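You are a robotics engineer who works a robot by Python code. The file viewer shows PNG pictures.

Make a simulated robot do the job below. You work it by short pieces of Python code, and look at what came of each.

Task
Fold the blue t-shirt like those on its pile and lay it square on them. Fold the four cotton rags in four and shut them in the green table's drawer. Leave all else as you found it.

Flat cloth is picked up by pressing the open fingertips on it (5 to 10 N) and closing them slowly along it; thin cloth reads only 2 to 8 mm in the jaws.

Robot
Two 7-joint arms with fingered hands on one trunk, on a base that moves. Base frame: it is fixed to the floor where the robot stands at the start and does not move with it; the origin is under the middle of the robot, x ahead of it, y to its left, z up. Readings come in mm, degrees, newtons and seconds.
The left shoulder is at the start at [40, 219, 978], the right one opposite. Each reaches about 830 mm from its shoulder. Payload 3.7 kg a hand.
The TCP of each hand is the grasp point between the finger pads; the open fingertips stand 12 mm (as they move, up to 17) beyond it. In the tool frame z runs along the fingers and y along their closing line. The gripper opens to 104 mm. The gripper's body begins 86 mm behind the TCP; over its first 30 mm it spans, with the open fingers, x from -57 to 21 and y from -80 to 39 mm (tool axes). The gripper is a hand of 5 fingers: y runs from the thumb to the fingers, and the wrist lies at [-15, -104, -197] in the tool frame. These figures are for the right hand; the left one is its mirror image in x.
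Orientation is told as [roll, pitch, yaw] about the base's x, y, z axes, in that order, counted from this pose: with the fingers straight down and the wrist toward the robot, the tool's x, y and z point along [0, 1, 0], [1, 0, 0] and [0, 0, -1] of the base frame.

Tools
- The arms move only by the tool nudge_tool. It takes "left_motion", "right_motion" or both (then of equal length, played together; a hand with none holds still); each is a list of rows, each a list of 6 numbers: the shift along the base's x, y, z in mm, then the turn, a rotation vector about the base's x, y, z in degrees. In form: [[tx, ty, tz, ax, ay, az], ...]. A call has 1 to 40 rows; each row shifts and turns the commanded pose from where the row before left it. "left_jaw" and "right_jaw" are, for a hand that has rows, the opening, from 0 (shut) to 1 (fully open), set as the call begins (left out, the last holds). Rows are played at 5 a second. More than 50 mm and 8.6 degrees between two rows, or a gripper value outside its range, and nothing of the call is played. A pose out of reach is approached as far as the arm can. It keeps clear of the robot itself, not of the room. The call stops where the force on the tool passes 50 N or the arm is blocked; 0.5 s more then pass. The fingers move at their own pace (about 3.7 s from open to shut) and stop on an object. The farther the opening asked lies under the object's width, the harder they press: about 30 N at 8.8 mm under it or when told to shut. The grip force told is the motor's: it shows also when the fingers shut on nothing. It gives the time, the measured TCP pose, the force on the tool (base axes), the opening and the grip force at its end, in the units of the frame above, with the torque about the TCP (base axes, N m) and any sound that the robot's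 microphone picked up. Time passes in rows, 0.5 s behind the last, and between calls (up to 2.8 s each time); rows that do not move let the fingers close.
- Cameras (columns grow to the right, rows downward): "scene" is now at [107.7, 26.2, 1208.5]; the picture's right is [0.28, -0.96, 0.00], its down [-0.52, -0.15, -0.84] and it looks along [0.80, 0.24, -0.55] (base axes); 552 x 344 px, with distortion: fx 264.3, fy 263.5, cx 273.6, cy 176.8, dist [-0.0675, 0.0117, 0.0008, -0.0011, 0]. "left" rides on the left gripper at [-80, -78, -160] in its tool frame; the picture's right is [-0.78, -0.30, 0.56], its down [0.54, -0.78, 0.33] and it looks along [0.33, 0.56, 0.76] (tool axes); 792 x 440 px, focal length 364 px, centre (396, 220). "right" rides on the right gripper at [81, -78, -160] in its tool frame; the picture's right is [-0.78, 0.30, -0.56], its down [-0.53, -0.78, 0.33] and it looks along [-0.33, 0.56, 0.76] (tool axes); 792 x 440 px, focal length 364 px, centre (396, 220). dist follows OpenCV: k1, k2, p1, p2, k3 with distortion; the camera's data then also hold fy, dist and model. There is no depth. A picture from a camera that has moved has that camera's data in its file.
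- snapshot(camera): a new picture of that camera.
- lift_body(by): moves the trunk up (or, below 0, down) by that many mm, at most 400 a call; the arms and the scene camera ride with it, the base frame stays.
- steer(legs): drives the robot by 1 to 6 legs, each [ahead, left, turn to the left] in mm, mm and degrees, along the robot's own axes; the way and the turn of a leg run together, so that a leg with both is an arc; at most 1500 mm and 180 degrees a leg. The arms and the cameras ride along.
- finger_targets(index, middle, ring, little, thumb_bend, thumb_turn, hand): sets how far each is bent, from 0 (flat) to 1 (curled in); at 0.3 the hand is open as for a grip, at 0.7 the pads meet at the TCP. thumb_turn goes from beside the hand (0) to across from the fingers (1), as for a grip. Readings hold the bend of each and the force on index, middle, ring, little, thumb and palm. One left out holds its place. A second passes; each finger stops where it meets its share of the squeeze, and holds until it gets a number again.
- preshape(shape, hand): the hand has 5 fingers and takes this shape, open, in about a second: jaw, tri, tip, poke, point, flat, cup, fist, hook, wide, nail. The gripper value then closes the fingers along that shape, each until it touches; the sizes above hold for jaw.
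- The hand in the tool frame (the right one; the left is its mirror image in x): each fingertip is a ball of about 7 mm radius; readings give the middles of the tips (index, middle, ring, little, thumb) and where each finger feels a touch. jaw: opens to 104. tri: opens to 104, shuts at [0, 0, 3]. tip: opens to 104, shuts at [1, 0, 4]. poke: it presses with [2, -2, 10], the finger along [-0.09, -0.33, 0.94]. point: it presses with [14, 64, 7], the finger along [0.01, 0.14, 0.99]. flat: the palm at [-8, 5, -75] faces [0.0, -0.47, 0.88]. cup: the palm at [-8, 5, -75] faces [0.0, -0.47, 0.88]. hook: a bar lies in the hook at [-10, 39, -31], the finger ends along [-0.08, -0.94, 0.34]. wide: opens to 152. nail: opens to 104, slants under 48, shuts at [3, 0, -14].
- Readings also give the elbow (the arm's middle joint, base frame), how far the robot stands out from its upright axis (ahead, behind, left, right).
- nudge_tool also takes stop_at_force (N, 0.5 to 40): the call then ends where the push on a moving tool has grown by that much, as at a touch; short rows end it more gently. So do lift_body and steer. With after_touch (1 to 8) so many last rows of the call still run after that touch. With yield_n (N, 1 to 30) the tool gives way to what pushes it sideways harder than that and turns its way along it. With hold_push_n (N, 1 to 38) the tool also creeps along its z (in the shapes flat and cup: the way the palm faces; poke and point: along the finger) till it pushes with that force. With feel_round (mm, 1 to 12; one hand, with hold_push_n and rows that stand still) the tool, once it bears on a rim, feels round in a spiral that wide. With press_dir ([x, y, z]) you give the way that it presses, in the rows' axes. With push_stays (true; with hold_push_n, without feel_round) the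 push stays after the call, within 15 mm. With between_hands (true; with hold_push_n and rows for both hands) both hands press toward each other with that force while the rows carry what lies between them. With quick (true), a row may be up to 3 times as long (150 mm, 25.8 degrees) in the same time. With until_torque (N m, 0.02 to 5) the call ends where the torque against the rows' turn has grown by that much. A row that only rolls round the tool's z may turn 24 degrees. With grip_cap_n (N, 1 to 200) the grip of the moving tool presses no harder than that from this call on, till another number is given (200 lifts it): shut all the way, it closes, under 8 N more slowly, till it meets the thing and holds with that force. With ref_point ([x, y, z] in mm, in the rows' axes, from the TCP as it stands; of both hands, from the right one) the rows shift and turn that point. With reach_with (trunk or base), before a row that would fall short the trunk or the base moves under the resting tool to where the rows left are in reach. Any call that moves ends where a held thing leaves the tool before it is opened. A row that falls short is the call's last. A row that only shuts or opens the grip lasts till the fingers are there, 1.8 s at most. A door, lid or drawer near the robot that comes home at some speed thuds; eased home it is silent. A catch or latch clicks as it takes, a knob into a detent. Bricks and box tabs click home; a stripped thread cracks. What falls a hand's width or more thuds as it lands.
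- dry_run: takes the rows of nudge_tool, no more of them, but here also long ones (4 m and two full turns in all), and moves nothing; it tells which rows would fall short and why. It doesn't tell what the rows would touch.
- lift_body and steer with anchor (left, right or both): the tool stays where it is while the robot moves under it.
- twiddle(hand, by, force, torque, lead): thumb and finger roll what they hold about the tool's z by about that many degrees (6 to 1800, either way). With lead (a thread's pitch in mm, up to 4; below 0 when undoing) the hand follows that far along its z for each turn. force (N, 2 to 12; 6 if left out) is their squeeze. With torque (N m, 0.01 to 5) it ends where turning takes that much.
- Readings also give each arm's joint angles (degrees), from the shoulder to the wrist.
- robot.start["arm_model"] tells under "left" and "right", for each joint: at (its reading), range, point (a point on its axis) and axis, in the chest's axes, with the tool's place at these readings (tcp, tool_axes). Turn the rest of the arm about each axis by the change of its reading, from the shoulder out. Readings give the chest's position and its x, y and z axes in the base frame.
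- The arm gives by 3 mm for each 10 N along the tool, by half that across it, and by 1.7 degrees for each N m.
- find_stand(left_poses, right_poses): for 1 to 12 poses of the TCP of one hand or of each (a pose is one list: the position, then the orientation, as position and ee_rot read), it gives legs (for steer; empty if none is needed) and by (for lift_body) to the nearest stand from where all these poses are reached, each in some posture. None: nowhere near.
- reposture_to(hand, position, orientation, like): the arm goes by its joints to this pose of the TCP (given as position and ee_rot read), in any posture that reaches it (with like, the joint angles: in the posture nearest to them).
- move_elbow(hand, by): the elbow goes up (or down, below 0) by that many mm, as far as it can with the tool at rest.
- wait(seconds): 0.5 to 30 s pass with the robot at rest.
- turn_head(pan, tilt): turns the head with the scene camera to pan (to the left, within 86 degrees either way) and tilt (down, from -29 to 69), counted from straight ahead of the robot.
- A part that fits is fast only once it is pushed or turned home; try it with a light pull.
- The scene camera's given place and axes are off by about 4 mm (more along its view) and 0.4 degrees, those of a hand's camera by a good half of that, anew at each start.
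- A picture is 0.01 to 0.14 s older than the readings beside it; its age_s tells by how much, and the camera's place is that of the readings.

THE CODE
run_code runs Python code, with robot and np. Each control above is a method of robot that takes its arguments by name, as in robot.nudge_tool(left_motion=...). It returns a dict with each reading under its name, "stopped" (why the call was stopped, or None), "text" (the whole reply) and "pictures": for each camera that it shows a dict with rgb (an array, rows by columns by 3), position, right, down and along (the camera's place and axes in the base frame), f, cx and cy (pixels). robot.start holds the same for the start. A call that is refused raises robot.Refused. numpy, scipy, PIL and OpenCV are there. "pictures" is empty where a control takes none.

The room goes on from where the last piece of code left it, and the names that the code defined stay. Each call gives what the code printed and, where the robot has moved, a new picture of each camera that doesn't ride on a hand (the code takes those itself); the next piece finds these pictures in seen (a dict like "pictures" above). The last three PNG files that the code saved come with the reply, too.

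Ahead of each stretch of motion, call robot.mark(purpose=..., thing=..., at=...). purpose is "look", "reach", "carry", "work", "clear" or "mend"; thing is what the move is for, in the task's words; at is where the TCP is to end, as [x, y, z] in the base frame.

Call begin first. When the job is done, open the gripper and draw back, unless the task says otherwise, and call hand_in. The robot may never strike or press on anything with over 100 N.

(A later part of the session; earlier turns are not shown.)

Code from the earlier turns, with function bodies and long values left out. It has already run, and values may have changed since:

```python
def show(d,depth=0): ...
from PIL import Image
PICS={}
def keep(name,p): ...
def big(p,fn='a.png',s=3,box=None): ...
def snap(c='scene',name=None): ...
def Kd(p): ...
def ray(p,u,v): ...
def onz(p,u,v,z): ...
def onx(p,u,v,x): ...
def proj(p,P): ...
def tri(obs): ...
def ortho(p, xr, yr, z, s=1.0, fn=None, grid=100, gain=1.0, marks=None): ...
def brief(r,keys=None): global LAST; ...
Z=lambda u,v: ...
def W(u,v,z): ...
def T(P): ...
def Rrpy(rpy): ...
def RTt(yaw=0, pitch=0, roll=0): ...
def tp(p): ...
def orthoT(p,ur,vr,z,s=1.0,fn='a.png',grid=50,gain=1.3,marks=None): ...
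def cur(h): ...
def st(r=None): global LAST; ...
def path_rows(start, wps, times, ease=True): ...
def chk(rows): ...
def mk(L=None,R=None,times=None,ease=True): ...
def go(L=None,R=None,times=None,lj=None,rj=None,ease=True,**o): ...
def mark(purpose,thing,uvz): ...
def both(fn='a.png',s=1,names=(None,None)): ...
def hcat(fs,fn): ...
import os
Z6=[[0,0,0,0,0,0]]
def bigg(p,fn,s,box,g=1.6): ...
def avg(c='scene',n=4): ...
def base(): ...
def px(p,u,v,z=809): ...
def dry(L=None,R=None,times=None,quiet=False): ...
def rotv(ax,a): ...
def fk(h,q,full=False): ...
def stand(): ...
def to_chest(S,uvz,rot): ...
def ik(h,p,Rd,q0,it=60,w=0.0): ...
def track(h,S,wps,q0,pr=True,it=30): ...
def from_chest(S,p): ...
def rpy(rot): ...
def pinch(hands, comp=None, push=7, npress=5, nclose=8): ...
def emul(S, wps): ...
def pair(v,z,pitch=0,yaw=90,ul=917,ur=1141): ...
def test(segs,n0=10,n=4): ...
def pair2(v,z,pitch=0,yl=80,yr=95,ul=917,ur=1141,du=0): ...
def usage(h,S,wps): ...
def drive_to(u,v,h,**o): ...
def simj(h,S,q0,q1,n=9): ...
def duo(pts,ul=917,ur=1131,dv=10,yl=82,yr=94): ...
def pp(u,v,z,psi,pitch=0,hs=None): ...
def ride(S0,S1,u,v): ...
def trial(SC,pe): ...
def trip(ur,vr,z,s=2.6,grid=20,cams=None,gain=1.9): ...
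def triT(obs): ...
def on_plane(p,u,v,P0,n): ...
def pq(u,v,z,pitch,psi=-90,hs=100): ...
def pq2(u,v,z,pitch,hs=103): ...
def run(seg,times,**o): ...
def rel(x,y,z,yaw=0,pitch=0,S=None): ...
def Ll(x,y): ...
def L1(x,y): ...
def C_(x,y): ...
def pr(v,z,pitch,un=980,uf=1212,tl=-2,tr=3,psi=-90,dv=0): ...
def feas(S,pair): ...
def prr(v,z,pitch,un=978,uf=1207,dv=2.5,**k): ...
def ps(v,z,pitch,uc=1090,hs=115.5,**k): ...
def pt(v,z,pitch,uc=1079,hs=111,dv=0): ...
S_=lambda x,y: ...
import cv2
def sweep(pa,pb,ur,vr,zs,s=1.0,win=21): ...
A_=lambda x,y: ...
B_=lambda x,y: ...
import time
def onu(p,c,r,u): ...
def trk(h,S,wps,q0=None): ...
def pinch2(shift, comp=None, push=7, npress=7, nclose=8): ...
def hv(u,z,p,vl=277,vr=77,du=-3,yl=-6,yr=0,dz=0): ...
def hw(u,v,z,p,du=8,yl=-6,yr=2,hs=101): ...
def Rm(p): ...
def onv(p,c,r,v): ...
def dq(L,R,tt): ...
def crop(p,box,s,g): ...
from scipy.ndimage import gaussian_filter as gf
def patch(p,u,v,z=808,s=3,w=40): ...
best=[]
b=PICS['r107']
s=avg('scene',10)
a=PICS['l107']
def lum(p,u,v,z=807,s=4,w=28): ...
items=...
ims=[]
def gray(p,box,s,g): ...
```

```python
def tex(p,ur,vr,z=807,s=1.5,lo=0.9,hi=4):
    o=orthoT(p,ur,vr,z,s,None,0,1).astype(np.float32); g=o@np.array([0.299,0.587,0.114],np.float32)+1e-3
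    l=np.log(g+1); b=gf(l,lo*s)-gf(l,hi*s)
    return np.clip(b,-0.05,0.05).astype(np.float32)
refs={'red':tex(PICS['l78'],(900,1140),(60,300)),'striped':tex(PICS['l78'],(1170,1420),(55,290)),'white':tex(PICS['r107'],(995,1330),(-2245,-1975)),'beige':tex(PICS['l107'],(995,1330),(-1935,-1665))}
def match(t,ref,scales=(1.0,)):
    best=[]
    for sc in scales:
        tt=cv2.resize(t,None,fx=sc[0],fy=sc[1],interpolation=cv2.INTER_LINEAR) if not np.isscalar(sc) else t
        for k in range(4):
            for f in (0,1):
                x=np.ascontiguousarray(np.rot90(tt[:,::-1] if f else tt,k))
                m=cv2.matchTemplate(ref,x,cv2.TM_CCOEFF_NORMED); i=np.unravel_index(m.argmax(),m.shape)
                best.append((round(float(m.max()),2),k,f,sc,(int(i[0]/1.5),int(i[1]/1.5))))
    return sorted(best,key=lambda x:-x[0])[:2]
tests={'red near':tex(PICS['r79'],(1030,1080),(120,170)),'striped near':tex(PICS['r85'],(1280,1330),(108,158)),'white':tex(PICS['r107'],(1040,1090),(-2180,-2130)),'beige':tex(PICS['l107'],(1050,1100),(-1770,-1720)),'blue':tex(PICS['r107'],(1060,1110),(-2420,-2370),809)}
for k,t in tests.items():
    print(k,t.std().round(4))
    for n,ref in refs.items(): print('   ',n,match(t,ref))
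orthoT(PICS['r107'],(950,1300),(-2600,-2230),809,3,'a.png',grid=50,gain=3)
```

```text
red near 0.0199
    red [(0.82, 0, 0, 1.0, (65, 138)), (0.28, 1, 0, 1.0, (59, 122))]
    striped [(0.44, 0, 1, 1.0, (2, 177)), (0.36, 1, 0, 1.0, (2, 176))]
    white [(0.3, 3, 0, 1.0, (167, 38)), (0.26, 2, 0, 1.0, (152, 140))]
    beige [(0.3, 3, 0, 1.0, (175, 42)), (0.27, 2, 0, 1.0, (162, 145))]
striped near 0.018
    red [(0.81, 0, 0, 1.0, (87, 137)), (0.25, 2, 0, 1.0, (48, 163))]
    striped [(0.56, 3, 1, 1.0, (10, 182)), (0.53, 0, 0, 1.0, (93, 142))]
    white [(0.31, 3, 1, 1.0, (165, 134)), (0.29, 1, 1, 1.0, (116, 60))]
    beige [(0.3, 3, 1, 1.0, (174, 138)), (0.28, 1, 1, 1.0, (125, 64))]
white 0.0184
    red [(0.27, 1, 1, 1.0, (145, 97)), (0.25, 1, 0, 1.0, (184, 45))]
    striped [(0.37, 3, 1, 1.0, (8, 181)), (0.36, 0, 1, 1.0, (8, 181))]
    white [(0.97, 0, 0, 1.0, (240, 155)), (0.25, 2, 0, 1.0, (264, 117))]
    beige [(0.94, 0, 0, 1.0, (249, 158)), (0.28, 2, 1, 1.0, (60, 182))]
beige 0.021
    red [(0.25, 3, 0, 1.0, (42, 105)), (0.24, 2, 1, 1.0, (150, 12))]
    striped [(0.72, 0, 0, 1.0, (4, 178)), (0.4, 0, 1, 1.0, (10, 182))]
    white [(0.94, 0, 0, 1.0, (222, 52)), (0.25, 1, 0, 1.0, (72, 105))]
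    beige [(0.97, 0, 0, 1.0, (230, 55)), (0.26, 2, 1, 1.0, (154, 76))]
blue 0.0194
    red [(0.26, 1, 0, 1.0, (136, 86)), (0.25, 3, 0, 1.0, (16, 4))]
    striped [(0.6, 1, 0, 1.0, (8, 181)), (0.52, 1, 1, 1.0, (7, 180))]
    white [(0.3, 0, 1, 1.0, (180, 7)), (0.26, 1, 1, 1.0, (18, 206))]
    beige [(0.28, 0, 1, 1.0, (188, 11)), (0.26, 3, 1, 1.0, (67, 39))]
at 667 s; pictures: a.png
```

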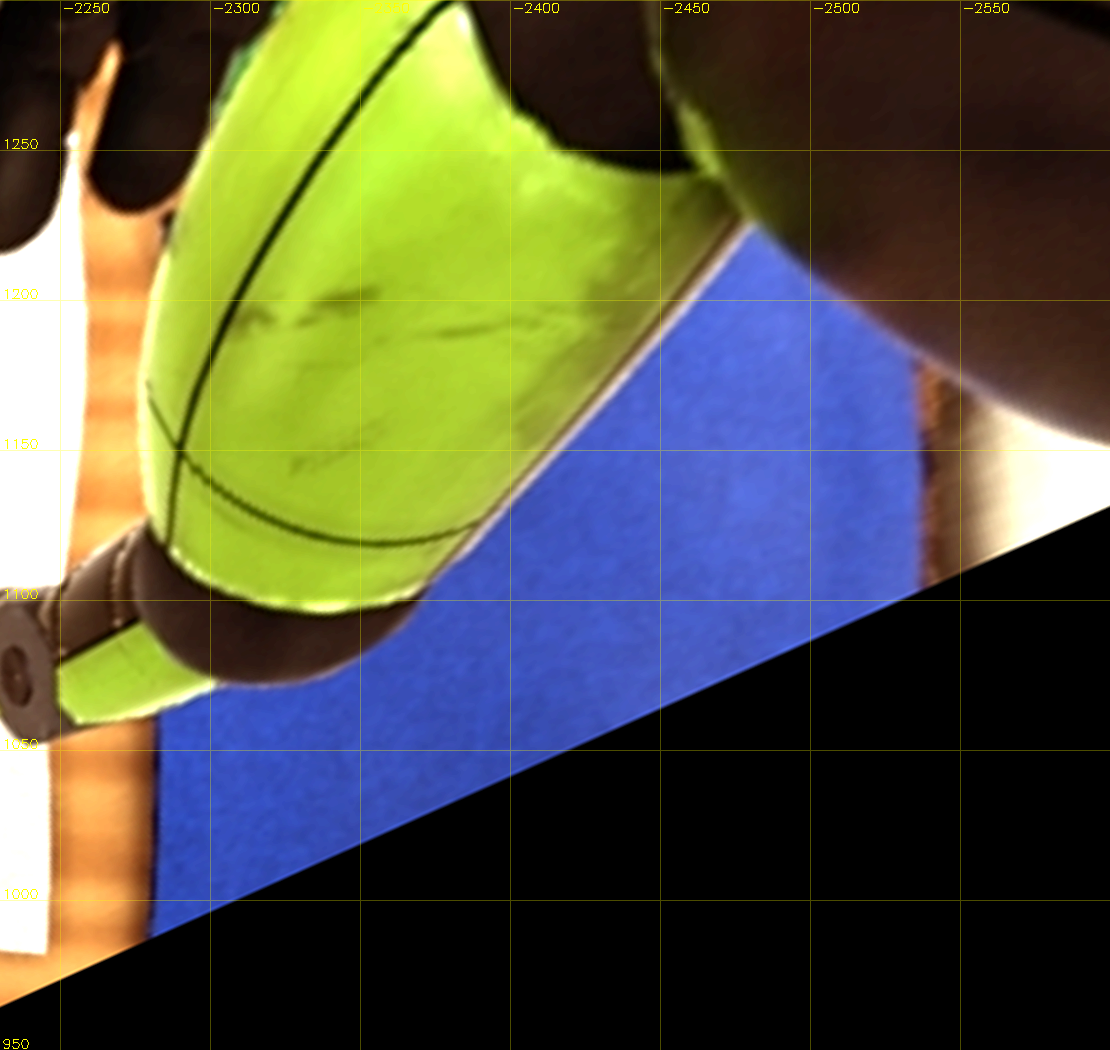

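```python
scs=[(260/290,260/355),(260/295,260/360),(260/300,260/350),(1.0,1.0),(260/355,260/355),(260/290,260/290)]
tw=tex(PICS['r107'],(1040,1120),(-2180,-2110)); tb=tex(PICS['l107'],(1090,1170),(-1800,-1730))
print('white->red',match(tw,refs['red'],scs)); print('beige->red',match(tb,refs['red'],scs))
for ur,vr in [((1078,1128),(-2460,-2410)),((1095,1150),(-2495,-2435)),((1025,1065),(-2335,-2295))]:
    t=tex(PICS['r107'],(ur[0]-15,ur[1]+15),(vr[0]-15,vr[1]+15),809)[22:-22,22:-22]
    print('blue',t.std().round(4),'->red',match(t,refs['red'],[(1.0,1.0)]),'->white',match(t,refs['white'],[(1.0,1.0),(290/260,355/260)]))
```

```text
white->red [(0.2, 0, 1, (0.8813559322033898, 0.7222222222222222), (80, 138)), (0.2, 1, 1, (0.7323943661971831, 0.7323943661971831), (120, 98))]
beige->red [(0.21, 0, 0, (0.8666666666666667, 0.7428571428571429), (146, 17)), (0.2, 0, 1, (0.896551724137931, 0.7323943661971831), (22, 61))]
blue 0.0156 ->red [(0.26, 3, 1, (1.0, 1.0), (157, 106)), (0.25, 1, 0, (1.0, 1.0), (142, 11))] ->white [(0.3, 2, 1, (1.0, 1.0), (75, 4)), (0.28, 2, 0, (1.0, 1.0), (205, 70))]
blue 0.0154 ->red [(0.21, 1, 0, (1.0, 1.0), (28, 32)), (0.21, 2, 0, (1.0, 1.0), (106, 58))] ->white [(0.23, 1, 0, (1.0, 1.0), (38, 42)), (0.23, 1, 1, (1.0, 1.0), (269, 6))]
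blue 0.0205 ->red [(0.38, 0, 0, (1.0, 1.0), (197, 198)), (0.37, 1, 1, (1.0, 1.0), (197, 198))] ->white [(0.33, 2, 0, (1.1153846153846154, 1.3653846153846154), (188, 49)), (0.31, 0, 0, (1.1153846153846154, 1.3653846153846154), (83, 62))]
at 667 s; pictures: none, as the robot has not moved
```

```python
s=PICS['s64']; c0=px(s,388/3,928/3,806); print('box corner',c0,onu(s,310/3,862/3,c0[0]),'handle',onu(s,60/3,818/3,c0[0]+45))
L=[((1075,-1700,1015),RTt(-4,2)),((1145,-1703,905),RTt(-3,0)),((1158,-1698,829),RTt(-3,-1))]
R=[((1085,-2010,1000),RTt(4,2)),((1145,-1925,895),RTt(2,0)),((1158,-1912,829),RTt(1,-1))]
tt=[6,11,15]
t=dq(L,R,tt); print(t); assert 'every row is in reach' in t
trk('left',stand(),L)
mark('reach','beige cotton rag',(1158,-1912,829))
go(L,R,tt)
a,b=both('b.png',1,('l108','r108'))
trip((1020,1380),(-1980,-1620),807,s=2.1,grid=20,cams=(a,b),gain=1.6)
```

```text
box corner [  988.7 -1617.1   806. ] [  989. -1619.   931.] handle [ 1034. -1470.   957.]
every row is in reach
l [ 1075 -1700  1015] [ 83.  53. -78. 129.  58. -85.  69.] err 0 0 elbow [  881. -1404.  1177.] wrist [  979. -1678.  1216.]
l [ 1145 -1703   905] [ 68.  46. -81. 112.  40. -72.  66.] err 0 0 elbow [  893. -1430.  1113.] wrist [ 1041. -1683.  1102.]
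l [ 1158 -1698   829] [ 55.  43. -77. 103.  29. -64.  64.] err 0 0 elbow [  879. -1443.  1062.] wrist [ 1051. -1677.  1024.]
t=671.0 stopped=None base(u,v,h)=[  644. -1870.],1.6 chestz=1199.6
  left: [ 1157.4 -1697.8   829.5] rot [-0.1 -0.8 -2.9] F [-0.1, 0.0, -0.4] w 46.4 g 0.1 ff [0.1, 0.1, 0.1, 0.0, 0.0, 0.0] elbow [  866. -1448.  1039.]
  right: [ 1158.5 -1912.2   829.6] rot [ 0.1 -1.   1.2] F [0.1, 0.6, -0.2] w 46.4 g 0.1 ff [0.0, 0.0, 0.1, 0.1, 0.0, 0.1] elbow [  950. -2206.  1057.]
  >> left joints allow a turn about the tool's z of: [190.0, -140.0]
  >> right joints allow a turn about the tool's z of: [130.0, -160.0]
at 671 s; pictures: scene, b.png, a.png
```

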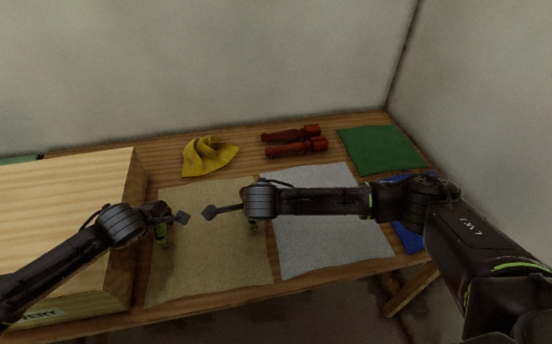

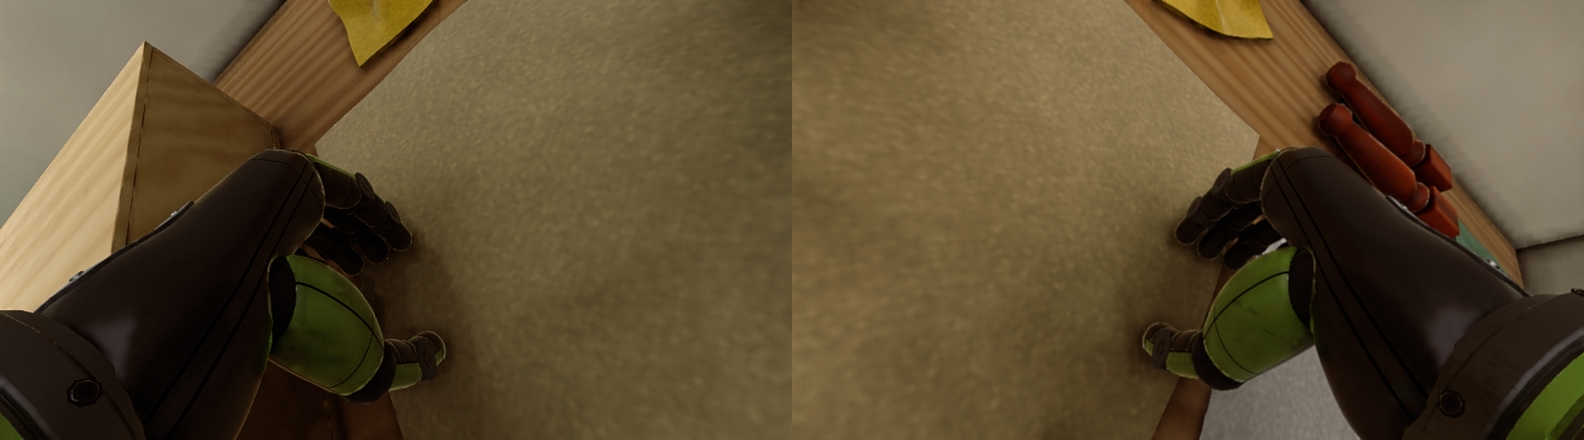

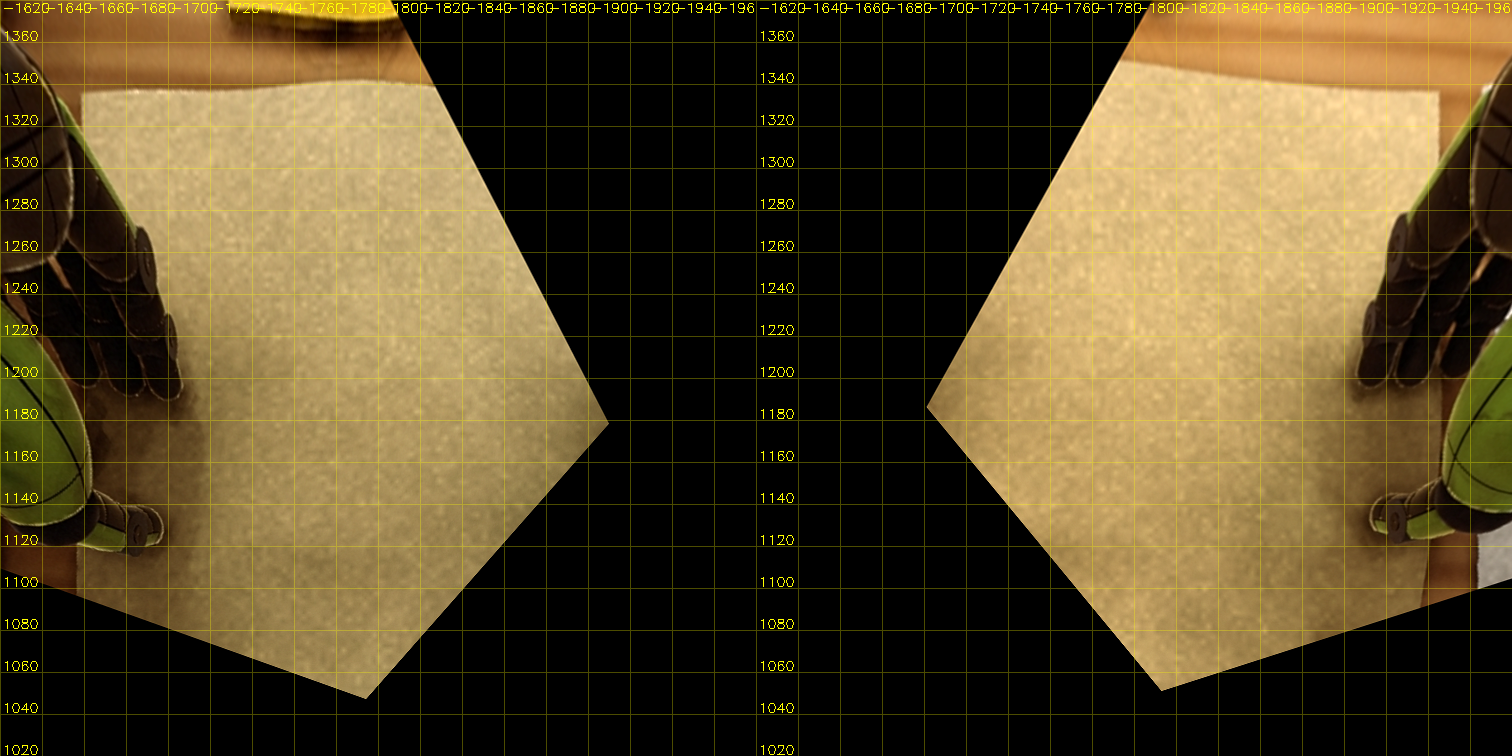

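```python
mark('reach','beige cotton rag',(1160,-1912,817))
pinch2({'left':(6,0),'right':(2,0)},nclose=11,npress=8)
def hx(u,v,z,p,du=0,yl=-3,yr=1,hs=106): return (((u+du,v+hs,z),RTt(yl,p)),((u,v-hs,z),RTt(yr,p)))
mark('work','beige cotton rag',(1020,-1912,1005))
run([hx(1160,-1805,865,0,du=4),hx(1152,-1806,960,3,du=3,hs=105.5),hx(1110,-1807,1010,8,du=2,hs=105),hx(1025,-1808,1003,13,du=2,hs=105)],[4,9,13,18])
a,b=both('b.png',1,('l109','r109'))
```

```text
t=673.1 stopped=None base(u,v,h)=[  644. -1870.],1.6 chestz=1199.6
  left: [ 1164.9 -1698.2   815.4] rot [-0.3 -0.7 -2.9] F [0.2, 0.4, 8.1] w 46.4 g 0.0 ff [0.0, 0.0, 0.0, 0.0, 8.8, 0.0] elbow [  868. -1455.  1034.]
  right: [ 1160.5 -1911.4   817.1] rot [ 0.3 -0.8  1.2] F [0.7, 0.2, 8.4] w 46.8 g 0.0 ff [0.0, 0.0, 0.1, 0.0, 8.4, 0.0] elbow [  948. -2201.  1051.]
  >> left joints allow a turn about the tool's z of: [150.0, -80.0]
  >> right joints allow a turn about the tool's z of: [130.0, -60.0]
t=677.6 stopped=None base(u,v,h)=[  644. -1870.],1.6 chestz=1199.6
  left: [ 1165.6 -1698.    814.1] rot [ 0.1 -1.6 -2.9] F [1.2, 1.2, 6.4] w 0.0 g 3.2 ff [0.0, 0.0, 0.1, 0.0, 0.1, 0.0] elbow [  867. -1454.  1032.]
  right: [ 1160.9 -1911.5   816.2] rot [ 0.2 -1.3  1.2] F [0.1, 0.4, 7.3] w 0.0 g 2.7 ff [7.3, 3.9, 0.0, 0.0, 0.0, 0.0] elbow [  947. -2202.  1050.]
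  >> left joints allow a turn about the tool's z of: [150.0, -80.0]
  >> right joints allow a turn about the tool's z of: [130.0, -60.0]
{'left_motion': (21.0, 1.3), 'right_motion': (21.1, 1.3)} every row is in reach
t=682.5 stopped=None base(u,v,h)=[  644. -1870.],1.6 chestz=1196.1
  left: [ 1025.4 -1703.1   997.9] rot [ 0.2 13.2 -2.9] F [-0.2, 0.2, -0.5] w 0.0 g 3.0 ff [0.0, 0.1, 0.1, 0.1, 0.1, 0.0] elbow [  887. -1426.  1107.]
  right: [ 1024.7 -1914.1   999.8] rot [-0.2 13.4  0.7] F [0.9, 0.1, 0.2] w 0.0 g 16.0 ff [0.0, 0.0, 0.0, 0.0, 0.1, 0.0] elbow [  980. -2220.  1171.]
  >> left joints allow a turn about the tool's z of: [230.0, -130.0]
  >> right joints allow a turn about the tool's z of: [130.0, -240.0]
at 682 s; pictures: scene, b.png
```

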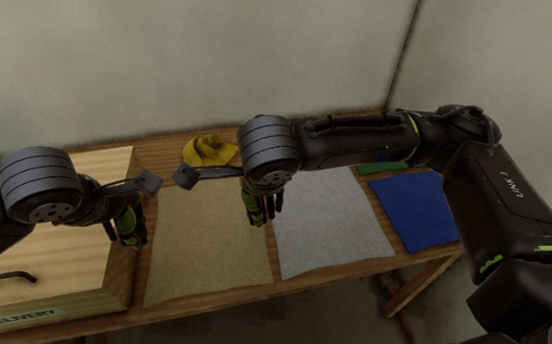

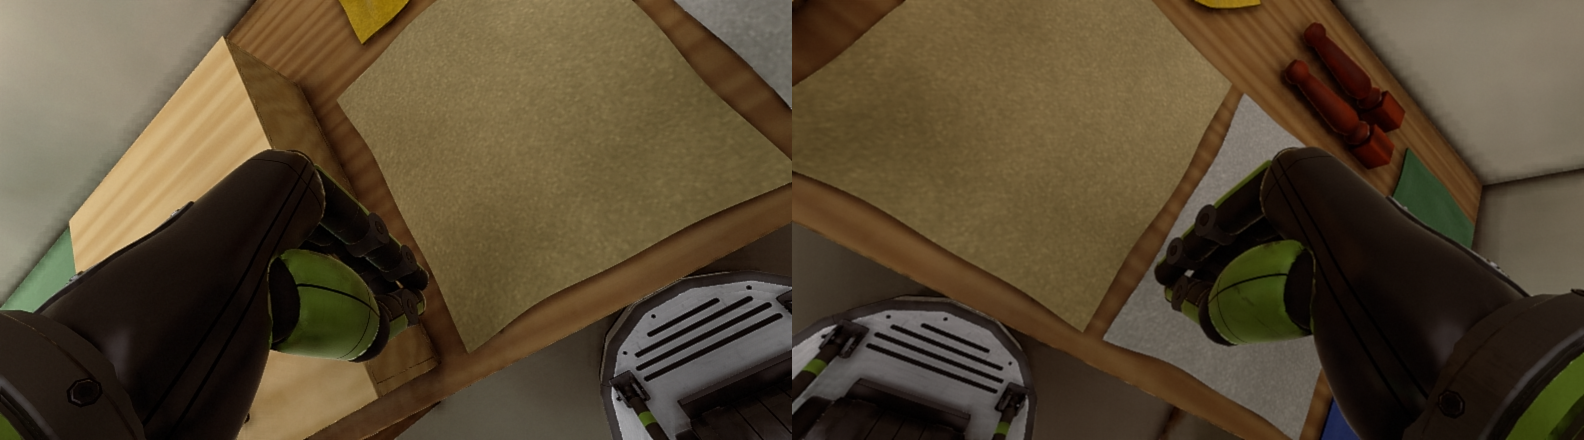

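```python
s=avg('scene',6); PICS['s65']=s
a=avg('left',4); b=avg('right',4); PICS['l109']=a; PICS['r109']=b
trip((950,1380),(-1990,-1610),807,s=1.5,grid=50,cams=(PICS['l107'],a,b),gain=1.6)
t0=tex(PICS['l107'],(995,1330),(-1935,-1665)); t1=tex(a,(995,1330),(-1935,-1665))
for uu in (1040,1110,1160,1210,1280):
    row=[]
    for vv in (-1705,-1800,-1895):
        i=int((1330-uu)*1.5); j=int((-1665-vv)*1.5); T0=t0[i-30:i+30,j-30:j+30]
        m=cv2.matchTemplate(np.pad(t1,20)[i-30:i+70,j-30:j+70],T0,cv2.TM_CCOEFF_NORMED); k=np.unravel_index(m.argmax(),m.shape)
        row.append((round(float(m.max()),2),round((20-k[0])/1.5,1),round((20-k[1])/1.5,1)))
    print(uu,row)
```

```text
1040 [(0.98, np.float64(1.3), np.float64(0.0)), (0.97, np.float64(1.3), np.float64(0.0)), (0.15, np.float64(-4.7), np.float64(11.3))]
1110 [(0.96, np.float64(1.3), np.float64(0.0)), (0.98, np.float64(2.0), np.float64(0.0)), (0.99, np.float64(2.0), np.float64(-0.7))]
1160 [(0.97, np.float64(2.0), np.float64(0.0)), (0.98, np.float64(2.0), np.float64(0.0)), (0.98, np.float64(2.0), np.float64(-0.7))]
1210 [(0.97, np.float64(2.0), np.float64(0.0)), (0.99, np.float64(2.0), np.float64(0.0)), (0.71, np.float64(2.0), np.float64(0.0))]
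1280 [(0.96, np.float64(2.0), np.float64(0.7)), (0.97, np.float64(2.0), np.float64(0.0)), (0.13, np.float64(-2.0), np.float64(-10.7))]
at 682 s; pictures: a.png
```

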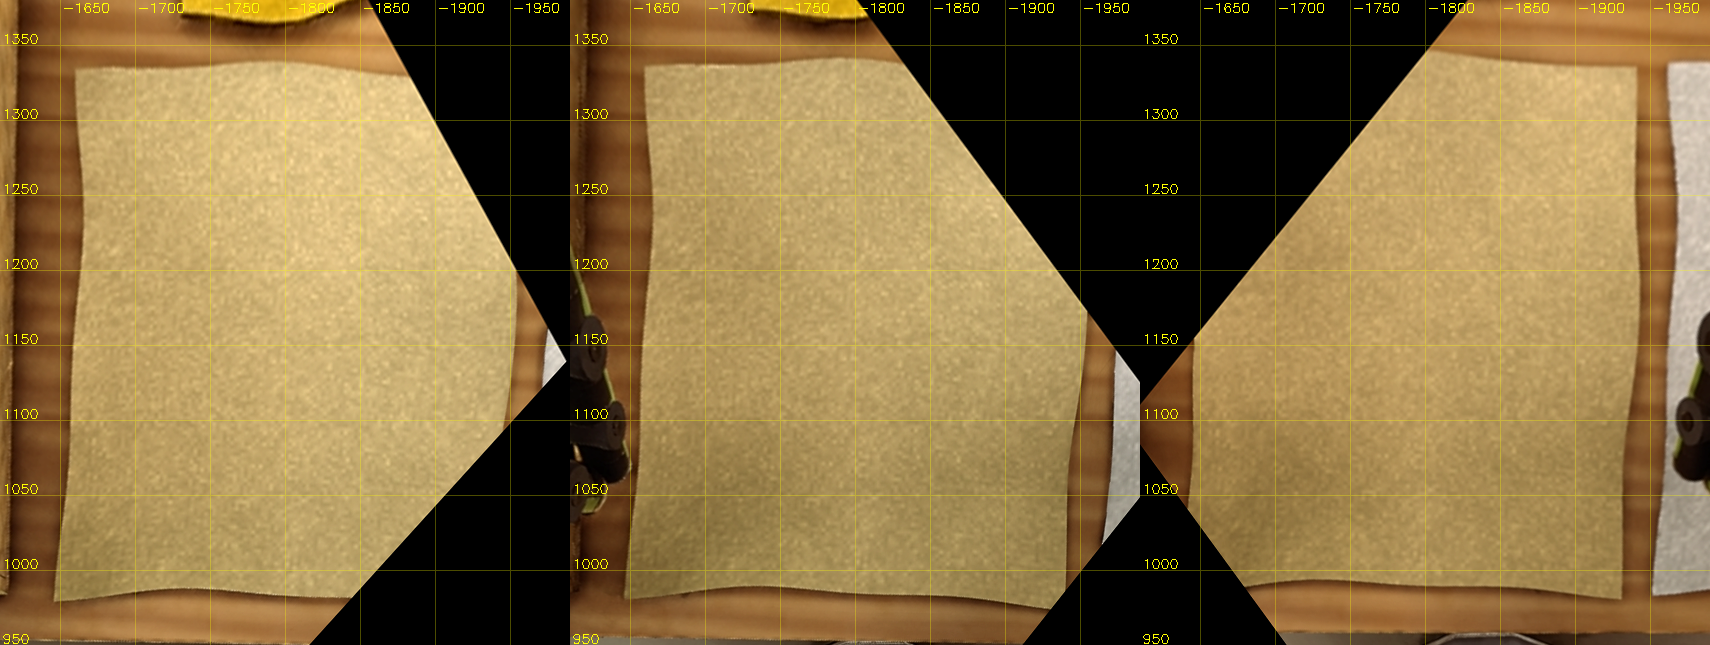

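```python
s=PICS['s65']; q=PICS['s43']
# room corner: two vertical planes meet
def hray(p,c,r):
    o=T(p['position']); d=T(ray(p,c,r)); return o[:2],d[:2]/np.linalg.norm(d[:2])
o1,d1=hray(s,1190/3,200/3); o2,d2=hray(q,762/3,150/3)
t_=np.linalg.solve(np.array([d1,-d2]).T,o2-o1); print('corner',(o1+d1*t_[0]).round())
S=stand()
trk('right',S,[((1060,-2150,920),RTt(0,3)),((1103,-2303,817),RTt(0,-1)),((1103,-2063,817),RTt(0,-1)),((1103,-2268,817),RTt(0,-1))])
trk('left',S,[((1060,-1900,920),RTt(0,3)),((1103,-2068,817),RTt(0,-1))])
orthoT(PICS['s64'],(940,1560),(-2600,-2200),809,2,'t0.png',grid=20,gain=1.8); orthoT(s,(940,1560),(-2600,-2200),809,2,'t1.png',grid=20,gain=1.8); hcat(['t0.png','t1.png'],'a.png'); os.remove('t0.png'); os.remove('t1.png')
```

```text
corner [ 1602. -2552.]
r [ 1060 -2150   920] [ 64.  78. -79. 130.  47. -65.  63.] err 0 0 elbow [  783. -2391.  1162.] wrist [  966. -2165.  1122.]
r [ 1103 -2303   817] [ 46.  82. -76. 100.  49. -29.  44.] err 0 0 elbow [  751. -2397.  1155.] wrist [  995. -2318.  1012.]
r [ 1103 -2063   817] [ 43.  53. -71. 117.  21. -69.  71.] err 0 0 elbow [  844. -2327.  1051.] wrist [  995. -2078.  1012.]
r [ 1103 -2268   817] [ 37.  79. -66. 105.  42. -35.  50.] err 0 0 elbow [  755. -2394.  1139.] wrist [  995. -2283.  1012.]
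l [ 1060 -1900   920] [ 81.  12. -96. 112.  46. -91. 100.] err 0 0 elbow [  991. -1594.  1148.] wrist [  966. -1885.  1122.]
l [ 1103 -2068   817] [ 58. -20. -90.  62.  20. -81.  86.] err 0 0 elbow [  934. -1768.  1044.] wrist [  995. -2053.  1012.]
at 682 s; pictures: a.png
```

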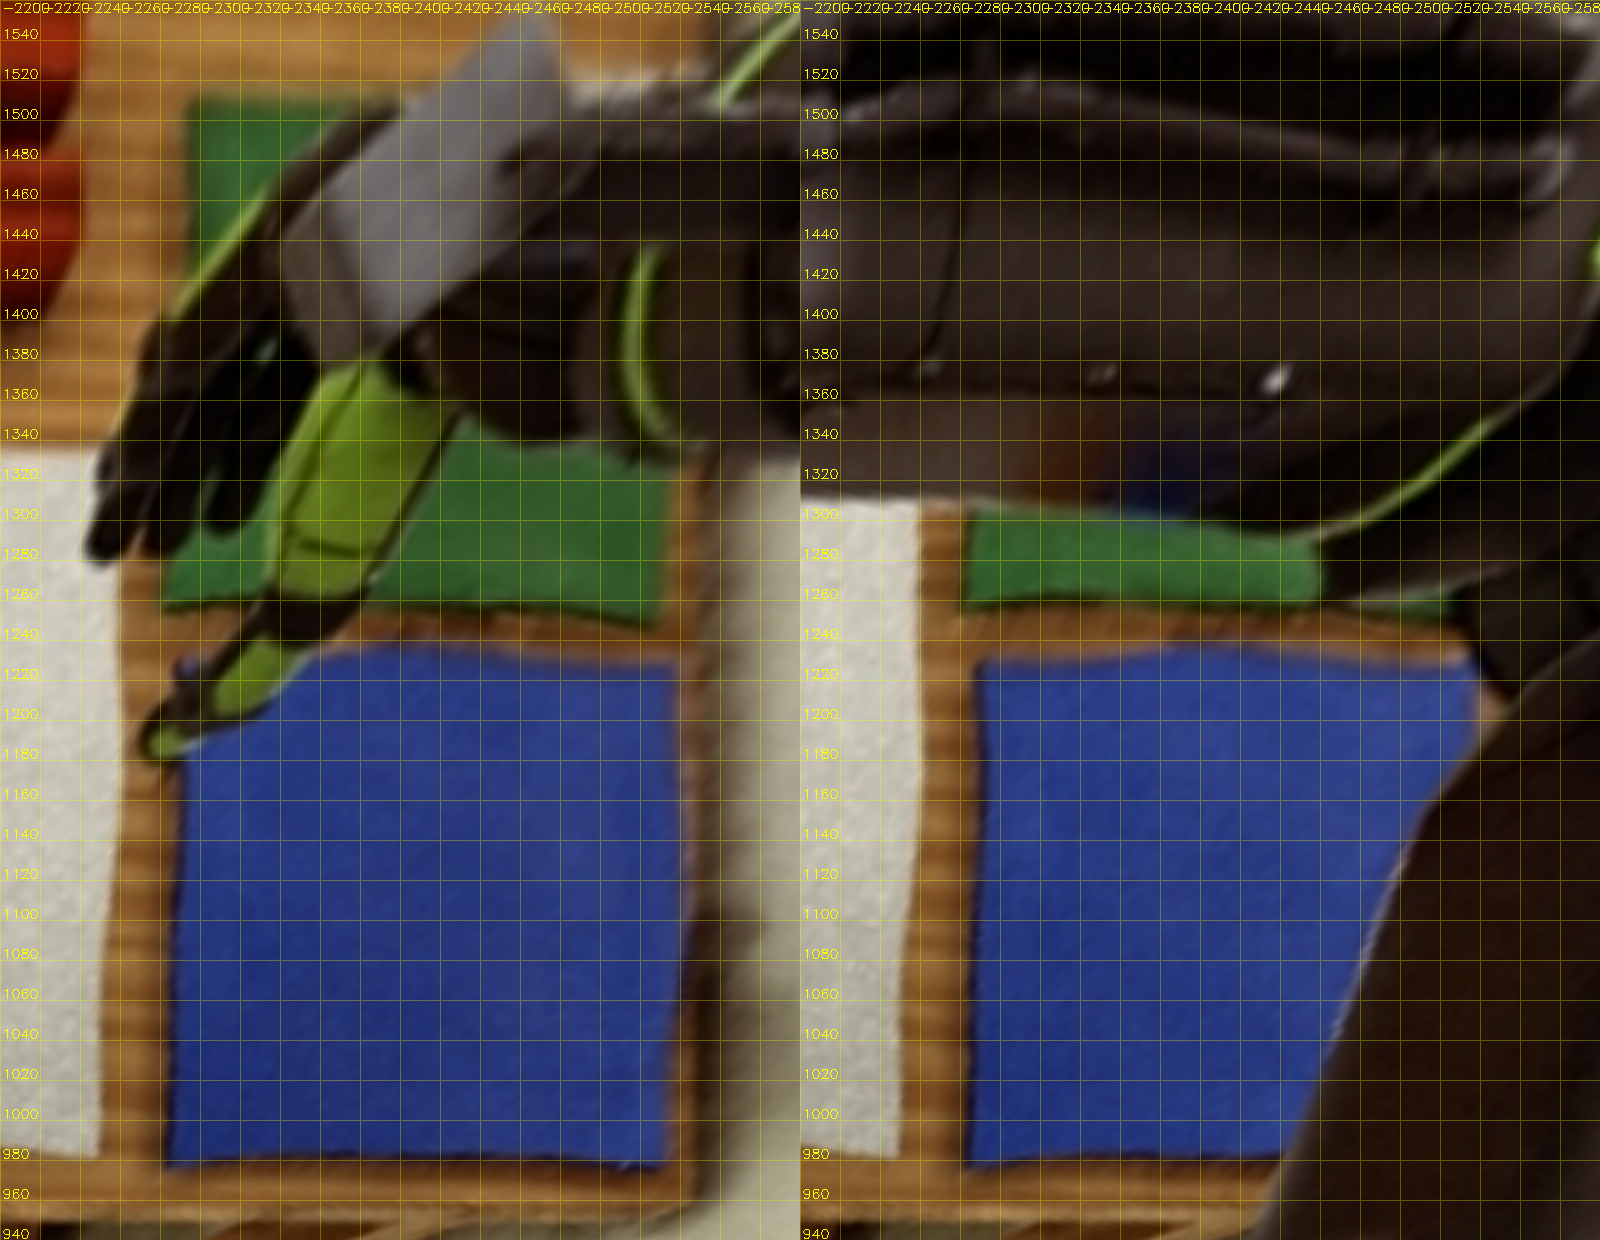

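```python
R=[((1050,-2120,965),RTt(0,6)),((1092,-2280,880),RTt(0,1)),((1103,-2305,829),RTt(0,-1))]
L=[((1020,-1725,1000),RTt(-3,9)),((1015,-1750,1000),RTt(-3,5)),((1012,-1765,1000),RTt(-3,3))]
tt=[7,14,18]
t=dq(L,R,tt); print(t); assert 'every row is in reach' in t
mark('reach','blue cotton rag',(1103,-2305,817))
go(L,R,tt,rj=1.0,lj=0.42)
b=avg('right',3); PICS['r110']=b; bigg(b,'b.png',2,(0,0,792,440),2.0)
orthoT(b,(960,1300),(-2500,-2200),809,3,'a.png',grid=20,gain=2.2)
print(LAST['stands out'],LAST['right_fingertips'])
```

```text
every row is in reach
t=687.3 stopped=None base(u,v,h)=[  644. -1870.],1.6 chestz=1198.6
  left: [ 1012.5 -1764.3  1000. ] rot [-0.2  3.4 -3.3] F [0.3, 0.3, -0.2] w 42.0 g 0.1 ff [0.1, 0.0, 0.0, 0.1, 0.0, 0.0] elbow [  925. -1457.  1135.]
  right: [ 1102.9 -2304.5   828.6] rot [ 0.1 -1.1  0.1] F [0.3, 0.5, 0.1] w 94.4 g 0.1 ff [0.0, 0.0, 0.0, 0.1, 0.0, 0.0] elbow [  749. -2398.  1168.]
  >> left joints allow a turn about the tool's z of: [250.0, -120.0]
  >> right joints allow a turn about the tool's z of: [160.0, 0.0]
[520.0, 320.0, 470.0, 590.0] [[5.6, 58.0, 1.9], [-11.1, 59.5, 4.1], [-27.9, 59.1, 0.0], [-42.9, 55.7, -19.3], [-0.8, -60.0, 1.1]]
at 688 s; pictures: scene, b.png, a.png
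```

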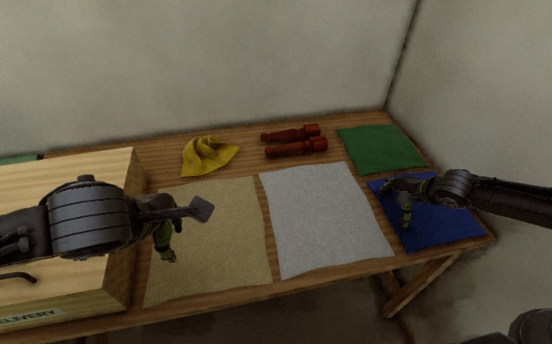

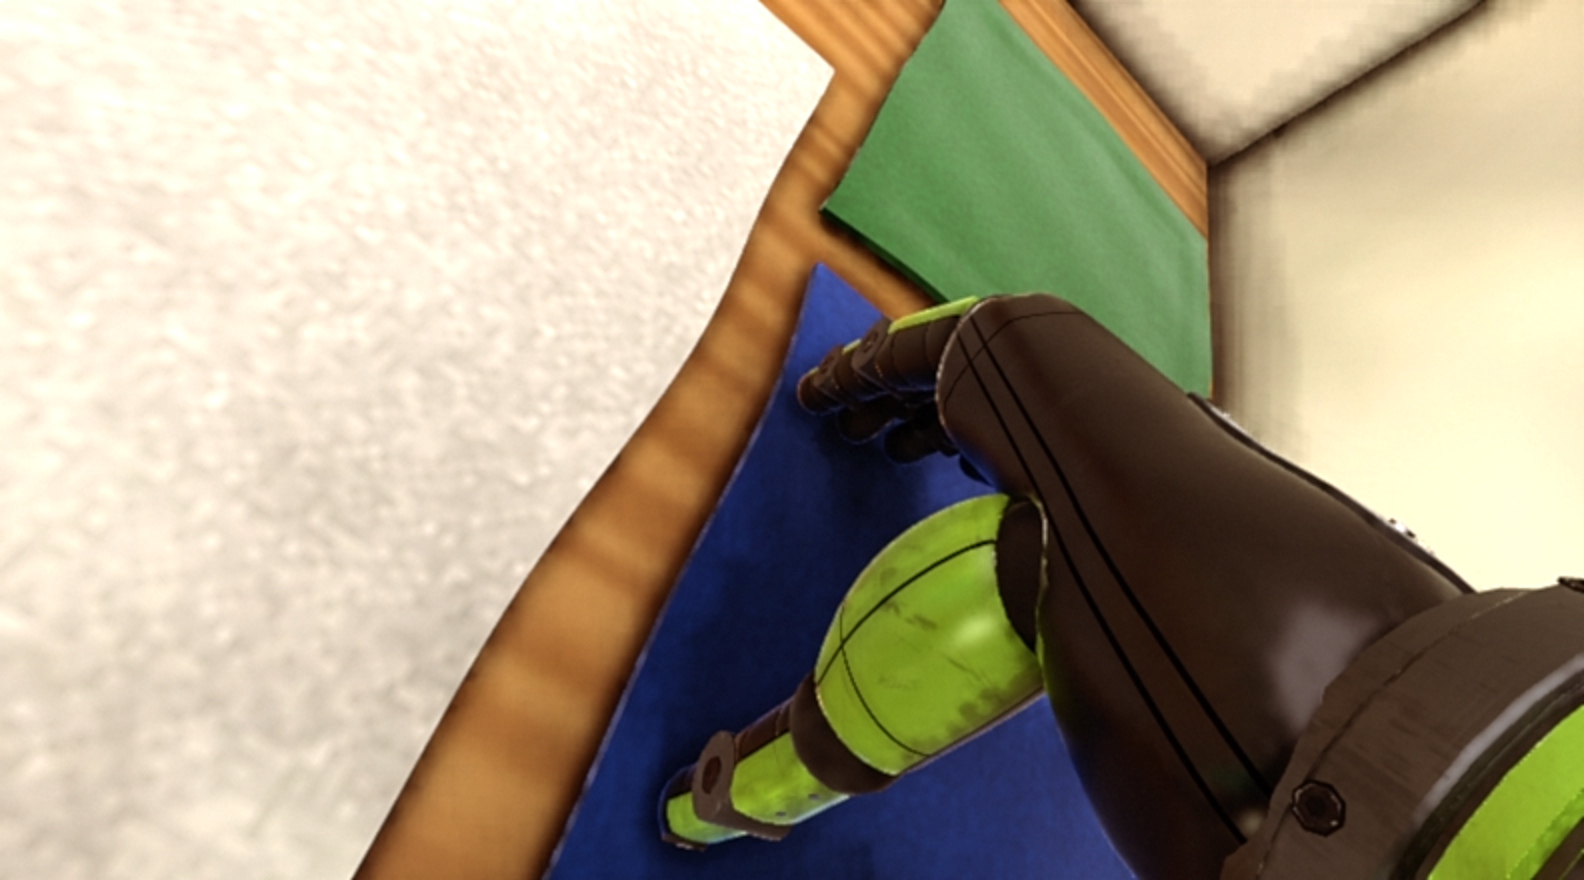

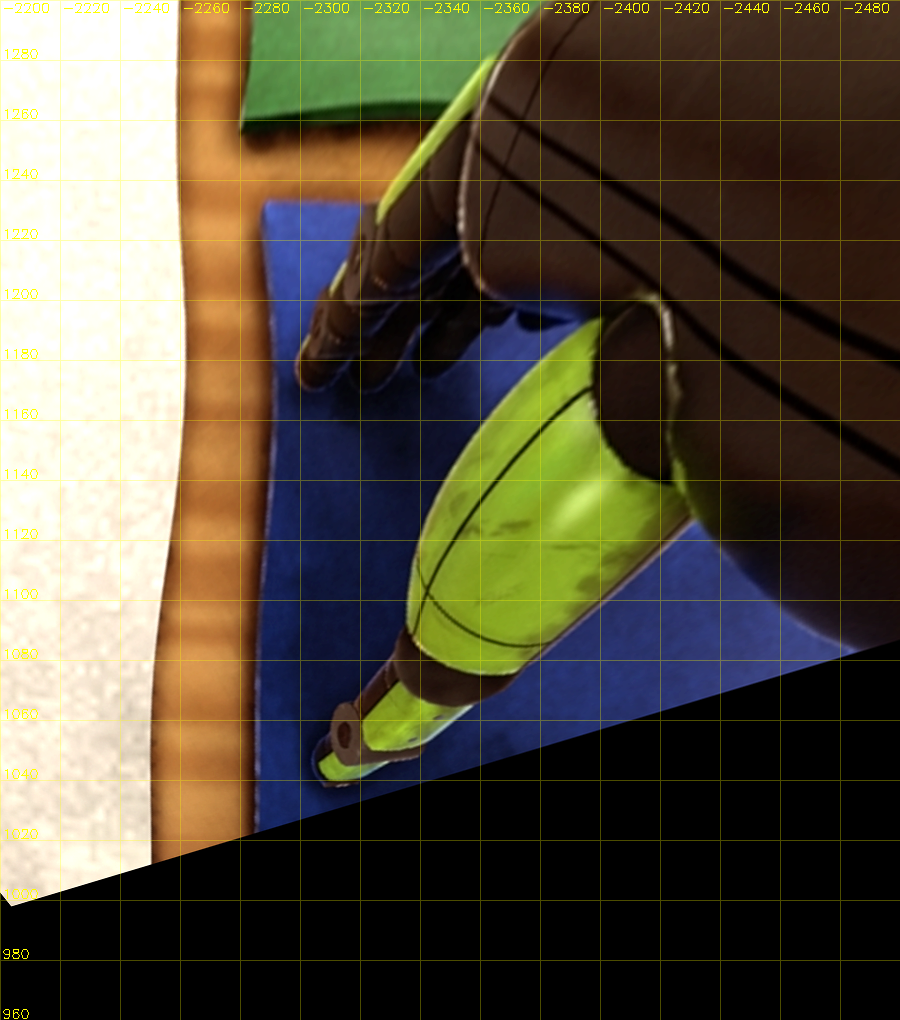

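```python
r=robot.nudge_tool(right_motion=Z6*7,hold_push_n=5); st(r); print(r['text'][:1800])
```

```text
t=691.4 stopped=None base(u,v,h)=[  644. -1870.],1.6 chestz=1198.6
  left: [ 1012.3 -1764.3  1000.1] rot [-0.2  3.4 -3.3] F [0.1, 0.2, -0.2] w 42.0 g 0.1 ff [0.0, 0.1, 0.0, 0.0, 0.0, 0.0] elbow [  925. -1457.  1135.]
  right: [ 1103.4 -2304.6   816. ] rot [ 0.2 -1.2  0.1] F [-0.2, 0.8, 2.7] w 94.4 g 0.1 ff [0.0, 2.4, 0.0, 0.1, 0.1, 0.0] elbow [  754. -2398.  1163.]
  >> right joints allow a turn about the tool's z of: [160.0, 0.0]
t: 691.4
left_position: [1138.8, -1685.4, 1000.1]
left_ee_rot: [-0.2, 3.4, 0.9]
left_ft_force: [0.1, 0.2, -0.2]
left_mean force: [0.14, 0.27, -0.27]
left_torque: [-0.01, -0.01, 0.0]
left_width: 42.0
left_grasp_force: 0.1
left_shape: jaw
left_bend: [0.53, 0.53, 0.53, 0.53, 0.54, 1.0]
left_finger forces: [0.0, 0.1, 0.0, 0.0, 0.0, 0.0]
left_fingertips: [[-6.8, 29.4, 3.5], [10.5, 29.6, 3.6], [26.9, 30.2, 1.0], [41.3, 30.7, -11.2], [-0.3, -29.6, 3.2]]
left_joint angles: [74.3, 39.3, -72.7, 138.1, 52.6, -102.2, 83.9]
left_elbow: [1029.0, -1385.0, 1135.0]
right_position: [1269.2, -2217.6, 816.0]
right_ee_rot: [0.2, -1.2, 4.3]
right_ft_force: [-0.2, 0.8, 2.7]
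right_mean force: [0.37, 0.45, 0.45]
right_torque: [-0.06, -0.07, 0.01]
right_width: 94.4
right_grasp_force: 0.1
right_shape: jaw
right_bend: [0.32, 0.3, 0.3, 0.31, 0.35, 0.97]
right_finger forces: [0.0, 2.4, 0.0, 0.1, 0.1, 0.0]
right_fingertips: [[5.6, 58.0, 1.9], [-9.3, 58.3, 4.5], [-27.9, 59.1, 0.0], [-42.9, 55.7, -19.3], [-0.8, -60.0, 1.1]]
right_touch: [-, [-8.1, 61.9, 11.9], -, -, -]
right_joint angles: [55.1, 81.8, -87.1, 99.8, 47.6, -27.0, 46.1]
right_elbow: [927.8, -2336.1, 1163.0]
right joints allow a turn about the tool's z of: [160.0, 0.0]
trunk travel left (down, up): [-436.0, 35.0]
robot x, y, heading: [778.9, -1818.3, 5.8]
stands out: [520.0, 320.0, 470.0, 590.0]
chest position: [782.8, -1818.4, 1198.6]
chest axes: [[0.995, 0.1002, -0.0012], [-0.1002, 0.995, 0.0011], [0.0013, -0.0009, 1.0]]
head pan, tilt: [-13.9, 46.0]
at 691 s; pictures: scene
```

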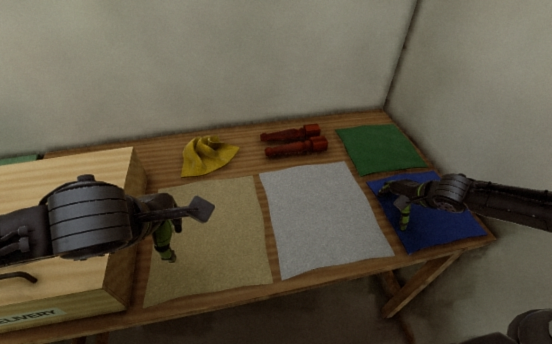

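```python
t0=time.time()
mark('look','blue cloth',(1103,-2285,816))
d=W(0,4,0)
r=robot.nudge_tool(right_motion=Z6*2+[[float(d[0]),float(d[1]),0,0,0,0]]*5,hold_push_n=6); st(r); print(time.time()-t0, r['right_touch'] if 'right_touch' in r else None)
b=avg('right',3); PICS['r111']=b
trip((1000,1300),(-2400,-2220),809,s=3,grid=20,cams=(PICS['r110'],b),gain=2.0)
```

```text
t=693.4 stopped=None base(u,v,h)=[  644. -1870.],1.6 chestz=1198.8
  left: [ 1012.6 -1764.7  1000. ] rot [-0.2  3.4 -3.3] F [0.4, 0.4, -0.2] w 42.0 g 0.0 ff [0.0, 0.1, 0.0, 0.0, 0.0, 0.1] elbow [  925. -1457.  1135.]
  right: [ 1104.9 -2287.4   814.5] rot [-0.  -1.8 -0.2] F [0.3, -1.8, 5.7] w 94.4 g 0.0 ff [0.0, 5.2, 0.0, 0.1, 0.2, 0.1] elbow [  759. -2396.  1158.]
  >> right joints allow a turn about the tool's z of: [160.0, 0.0]
0.7393755912780762 [None, [-8.1, 63.8, 10.4], None, None, None]
at 694 s; pictures: scene, a.png
```

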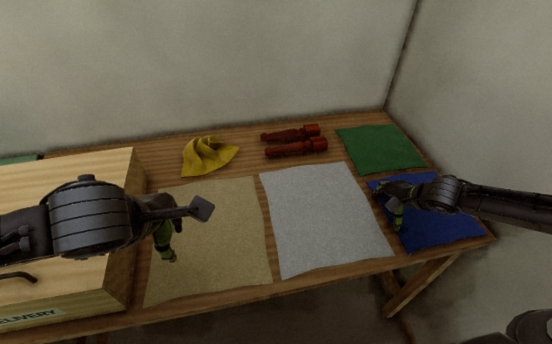

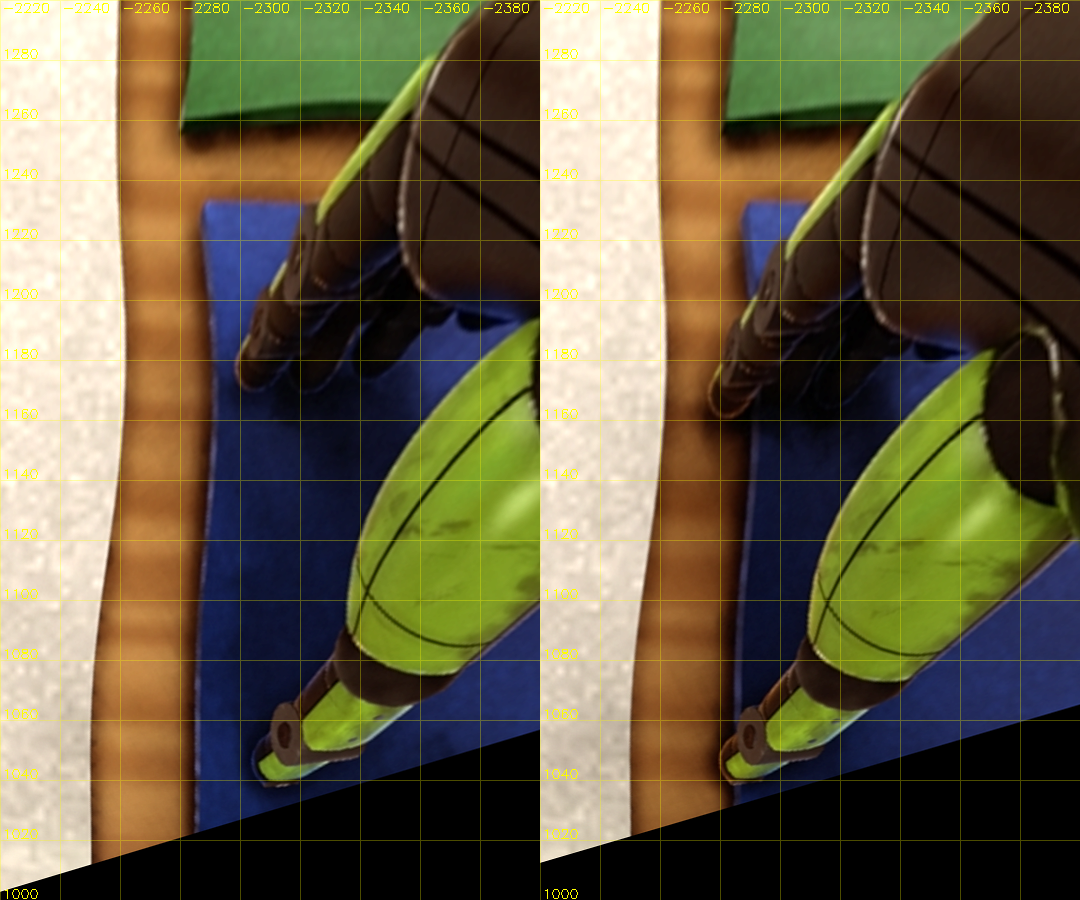

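```python
res=[]
for k,p in PICS.items():
    if k[0] in 'lr':
        for nm,X in (('purple',W(1370,-870,830)),('orange',W(1400,-1080,830))):
            uv=proj(p,X)[0]
            if np.isfinite(uv).all() and 60<uv[0]<730 and 50<uv[1]<390:
                im=p['rgb'][int(uv[1])-40:int(uv[1])+40,int(uv[0])-40:int(uv[0])+40].astype(int)
                m=((im[...,2]>im[...,1]+10)&(im[...,0]>im[...,1]+5)) if nm=='purple' else ((im[...,0]>im[...,1]*2)&(im[...,0]>80))
                res.append((nm,int(m.sum()),k,uv.round(),int(np.linalg.norm(np.array(p['position'])-X))))
for nm in ('purple','orange'):
    top=sorted([r for r in res if r[0]==nm],key=lambda r:-r[1])[:8]; print(top)
    ims=[]
    for r_ in top:
        c=r_[3].astype(int); x0=int(np.clip(c[0]-66,0,792-132)); y0=int(np.clip(c[1]-66,0,440-132))
        ims.append(crop(PICS[r_[2]],(x0,y0,x0+132,y0+132),3,2.2 if nm=='purple' else 1.5))
    while len(ims)<8: ims.append(np.zeros_like(ims[0]))
    Image.fromarray(np.vstack([np.hstack(ims[:4]),np.hstack(ims[4:])])).save('a.png' if nm=='purple' else 'b.png')
orthoT(PICS['s36'],(850,1650),(-1300,-600),810,1.3,'c.png',grid=50,gain=1.4)
```

```text
[('purple', 3802, 'r75', array([330., 130.]), 418), ('purple', 3742, 'r3', array([590.,  93.]), 499), ('purple', 3505, 'r2', array([562., 109.]), 514), ('purple', 3498, 'r43', array([718., 131.]), 614), ('purple', 3443, 'r4', array([564., 105.]), 519), ('purple', 3167, 'r42', array([690.,  94.]), 653), ('purple', 3104, 'l64', array([190., 104.]), 547), ('purple', 2867, 'r48', array([656., 177.]), 736)]
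[('orange', 2520, 'l58', array([189.,  99.]), 583), ('orange', 2484, 'l59', array([200., 111.]), 571), ('orange', 2282, 'r3', array([680., 179.]), 647), ('orange', 2242, 'r2', array([653., 187.]), 658), ('orange', 2177, 'r4', array([652., 184.]), 663), ('orange', 2036, 'l57', array([251., 131.]), 635), ('orange', 1735, 'l68', array([330., 382.]), 463), ('orange', 1730, 'l63', array([239.,  75.]), 755)]
at 694 s; pictures: a.png, b.png, c.png
```

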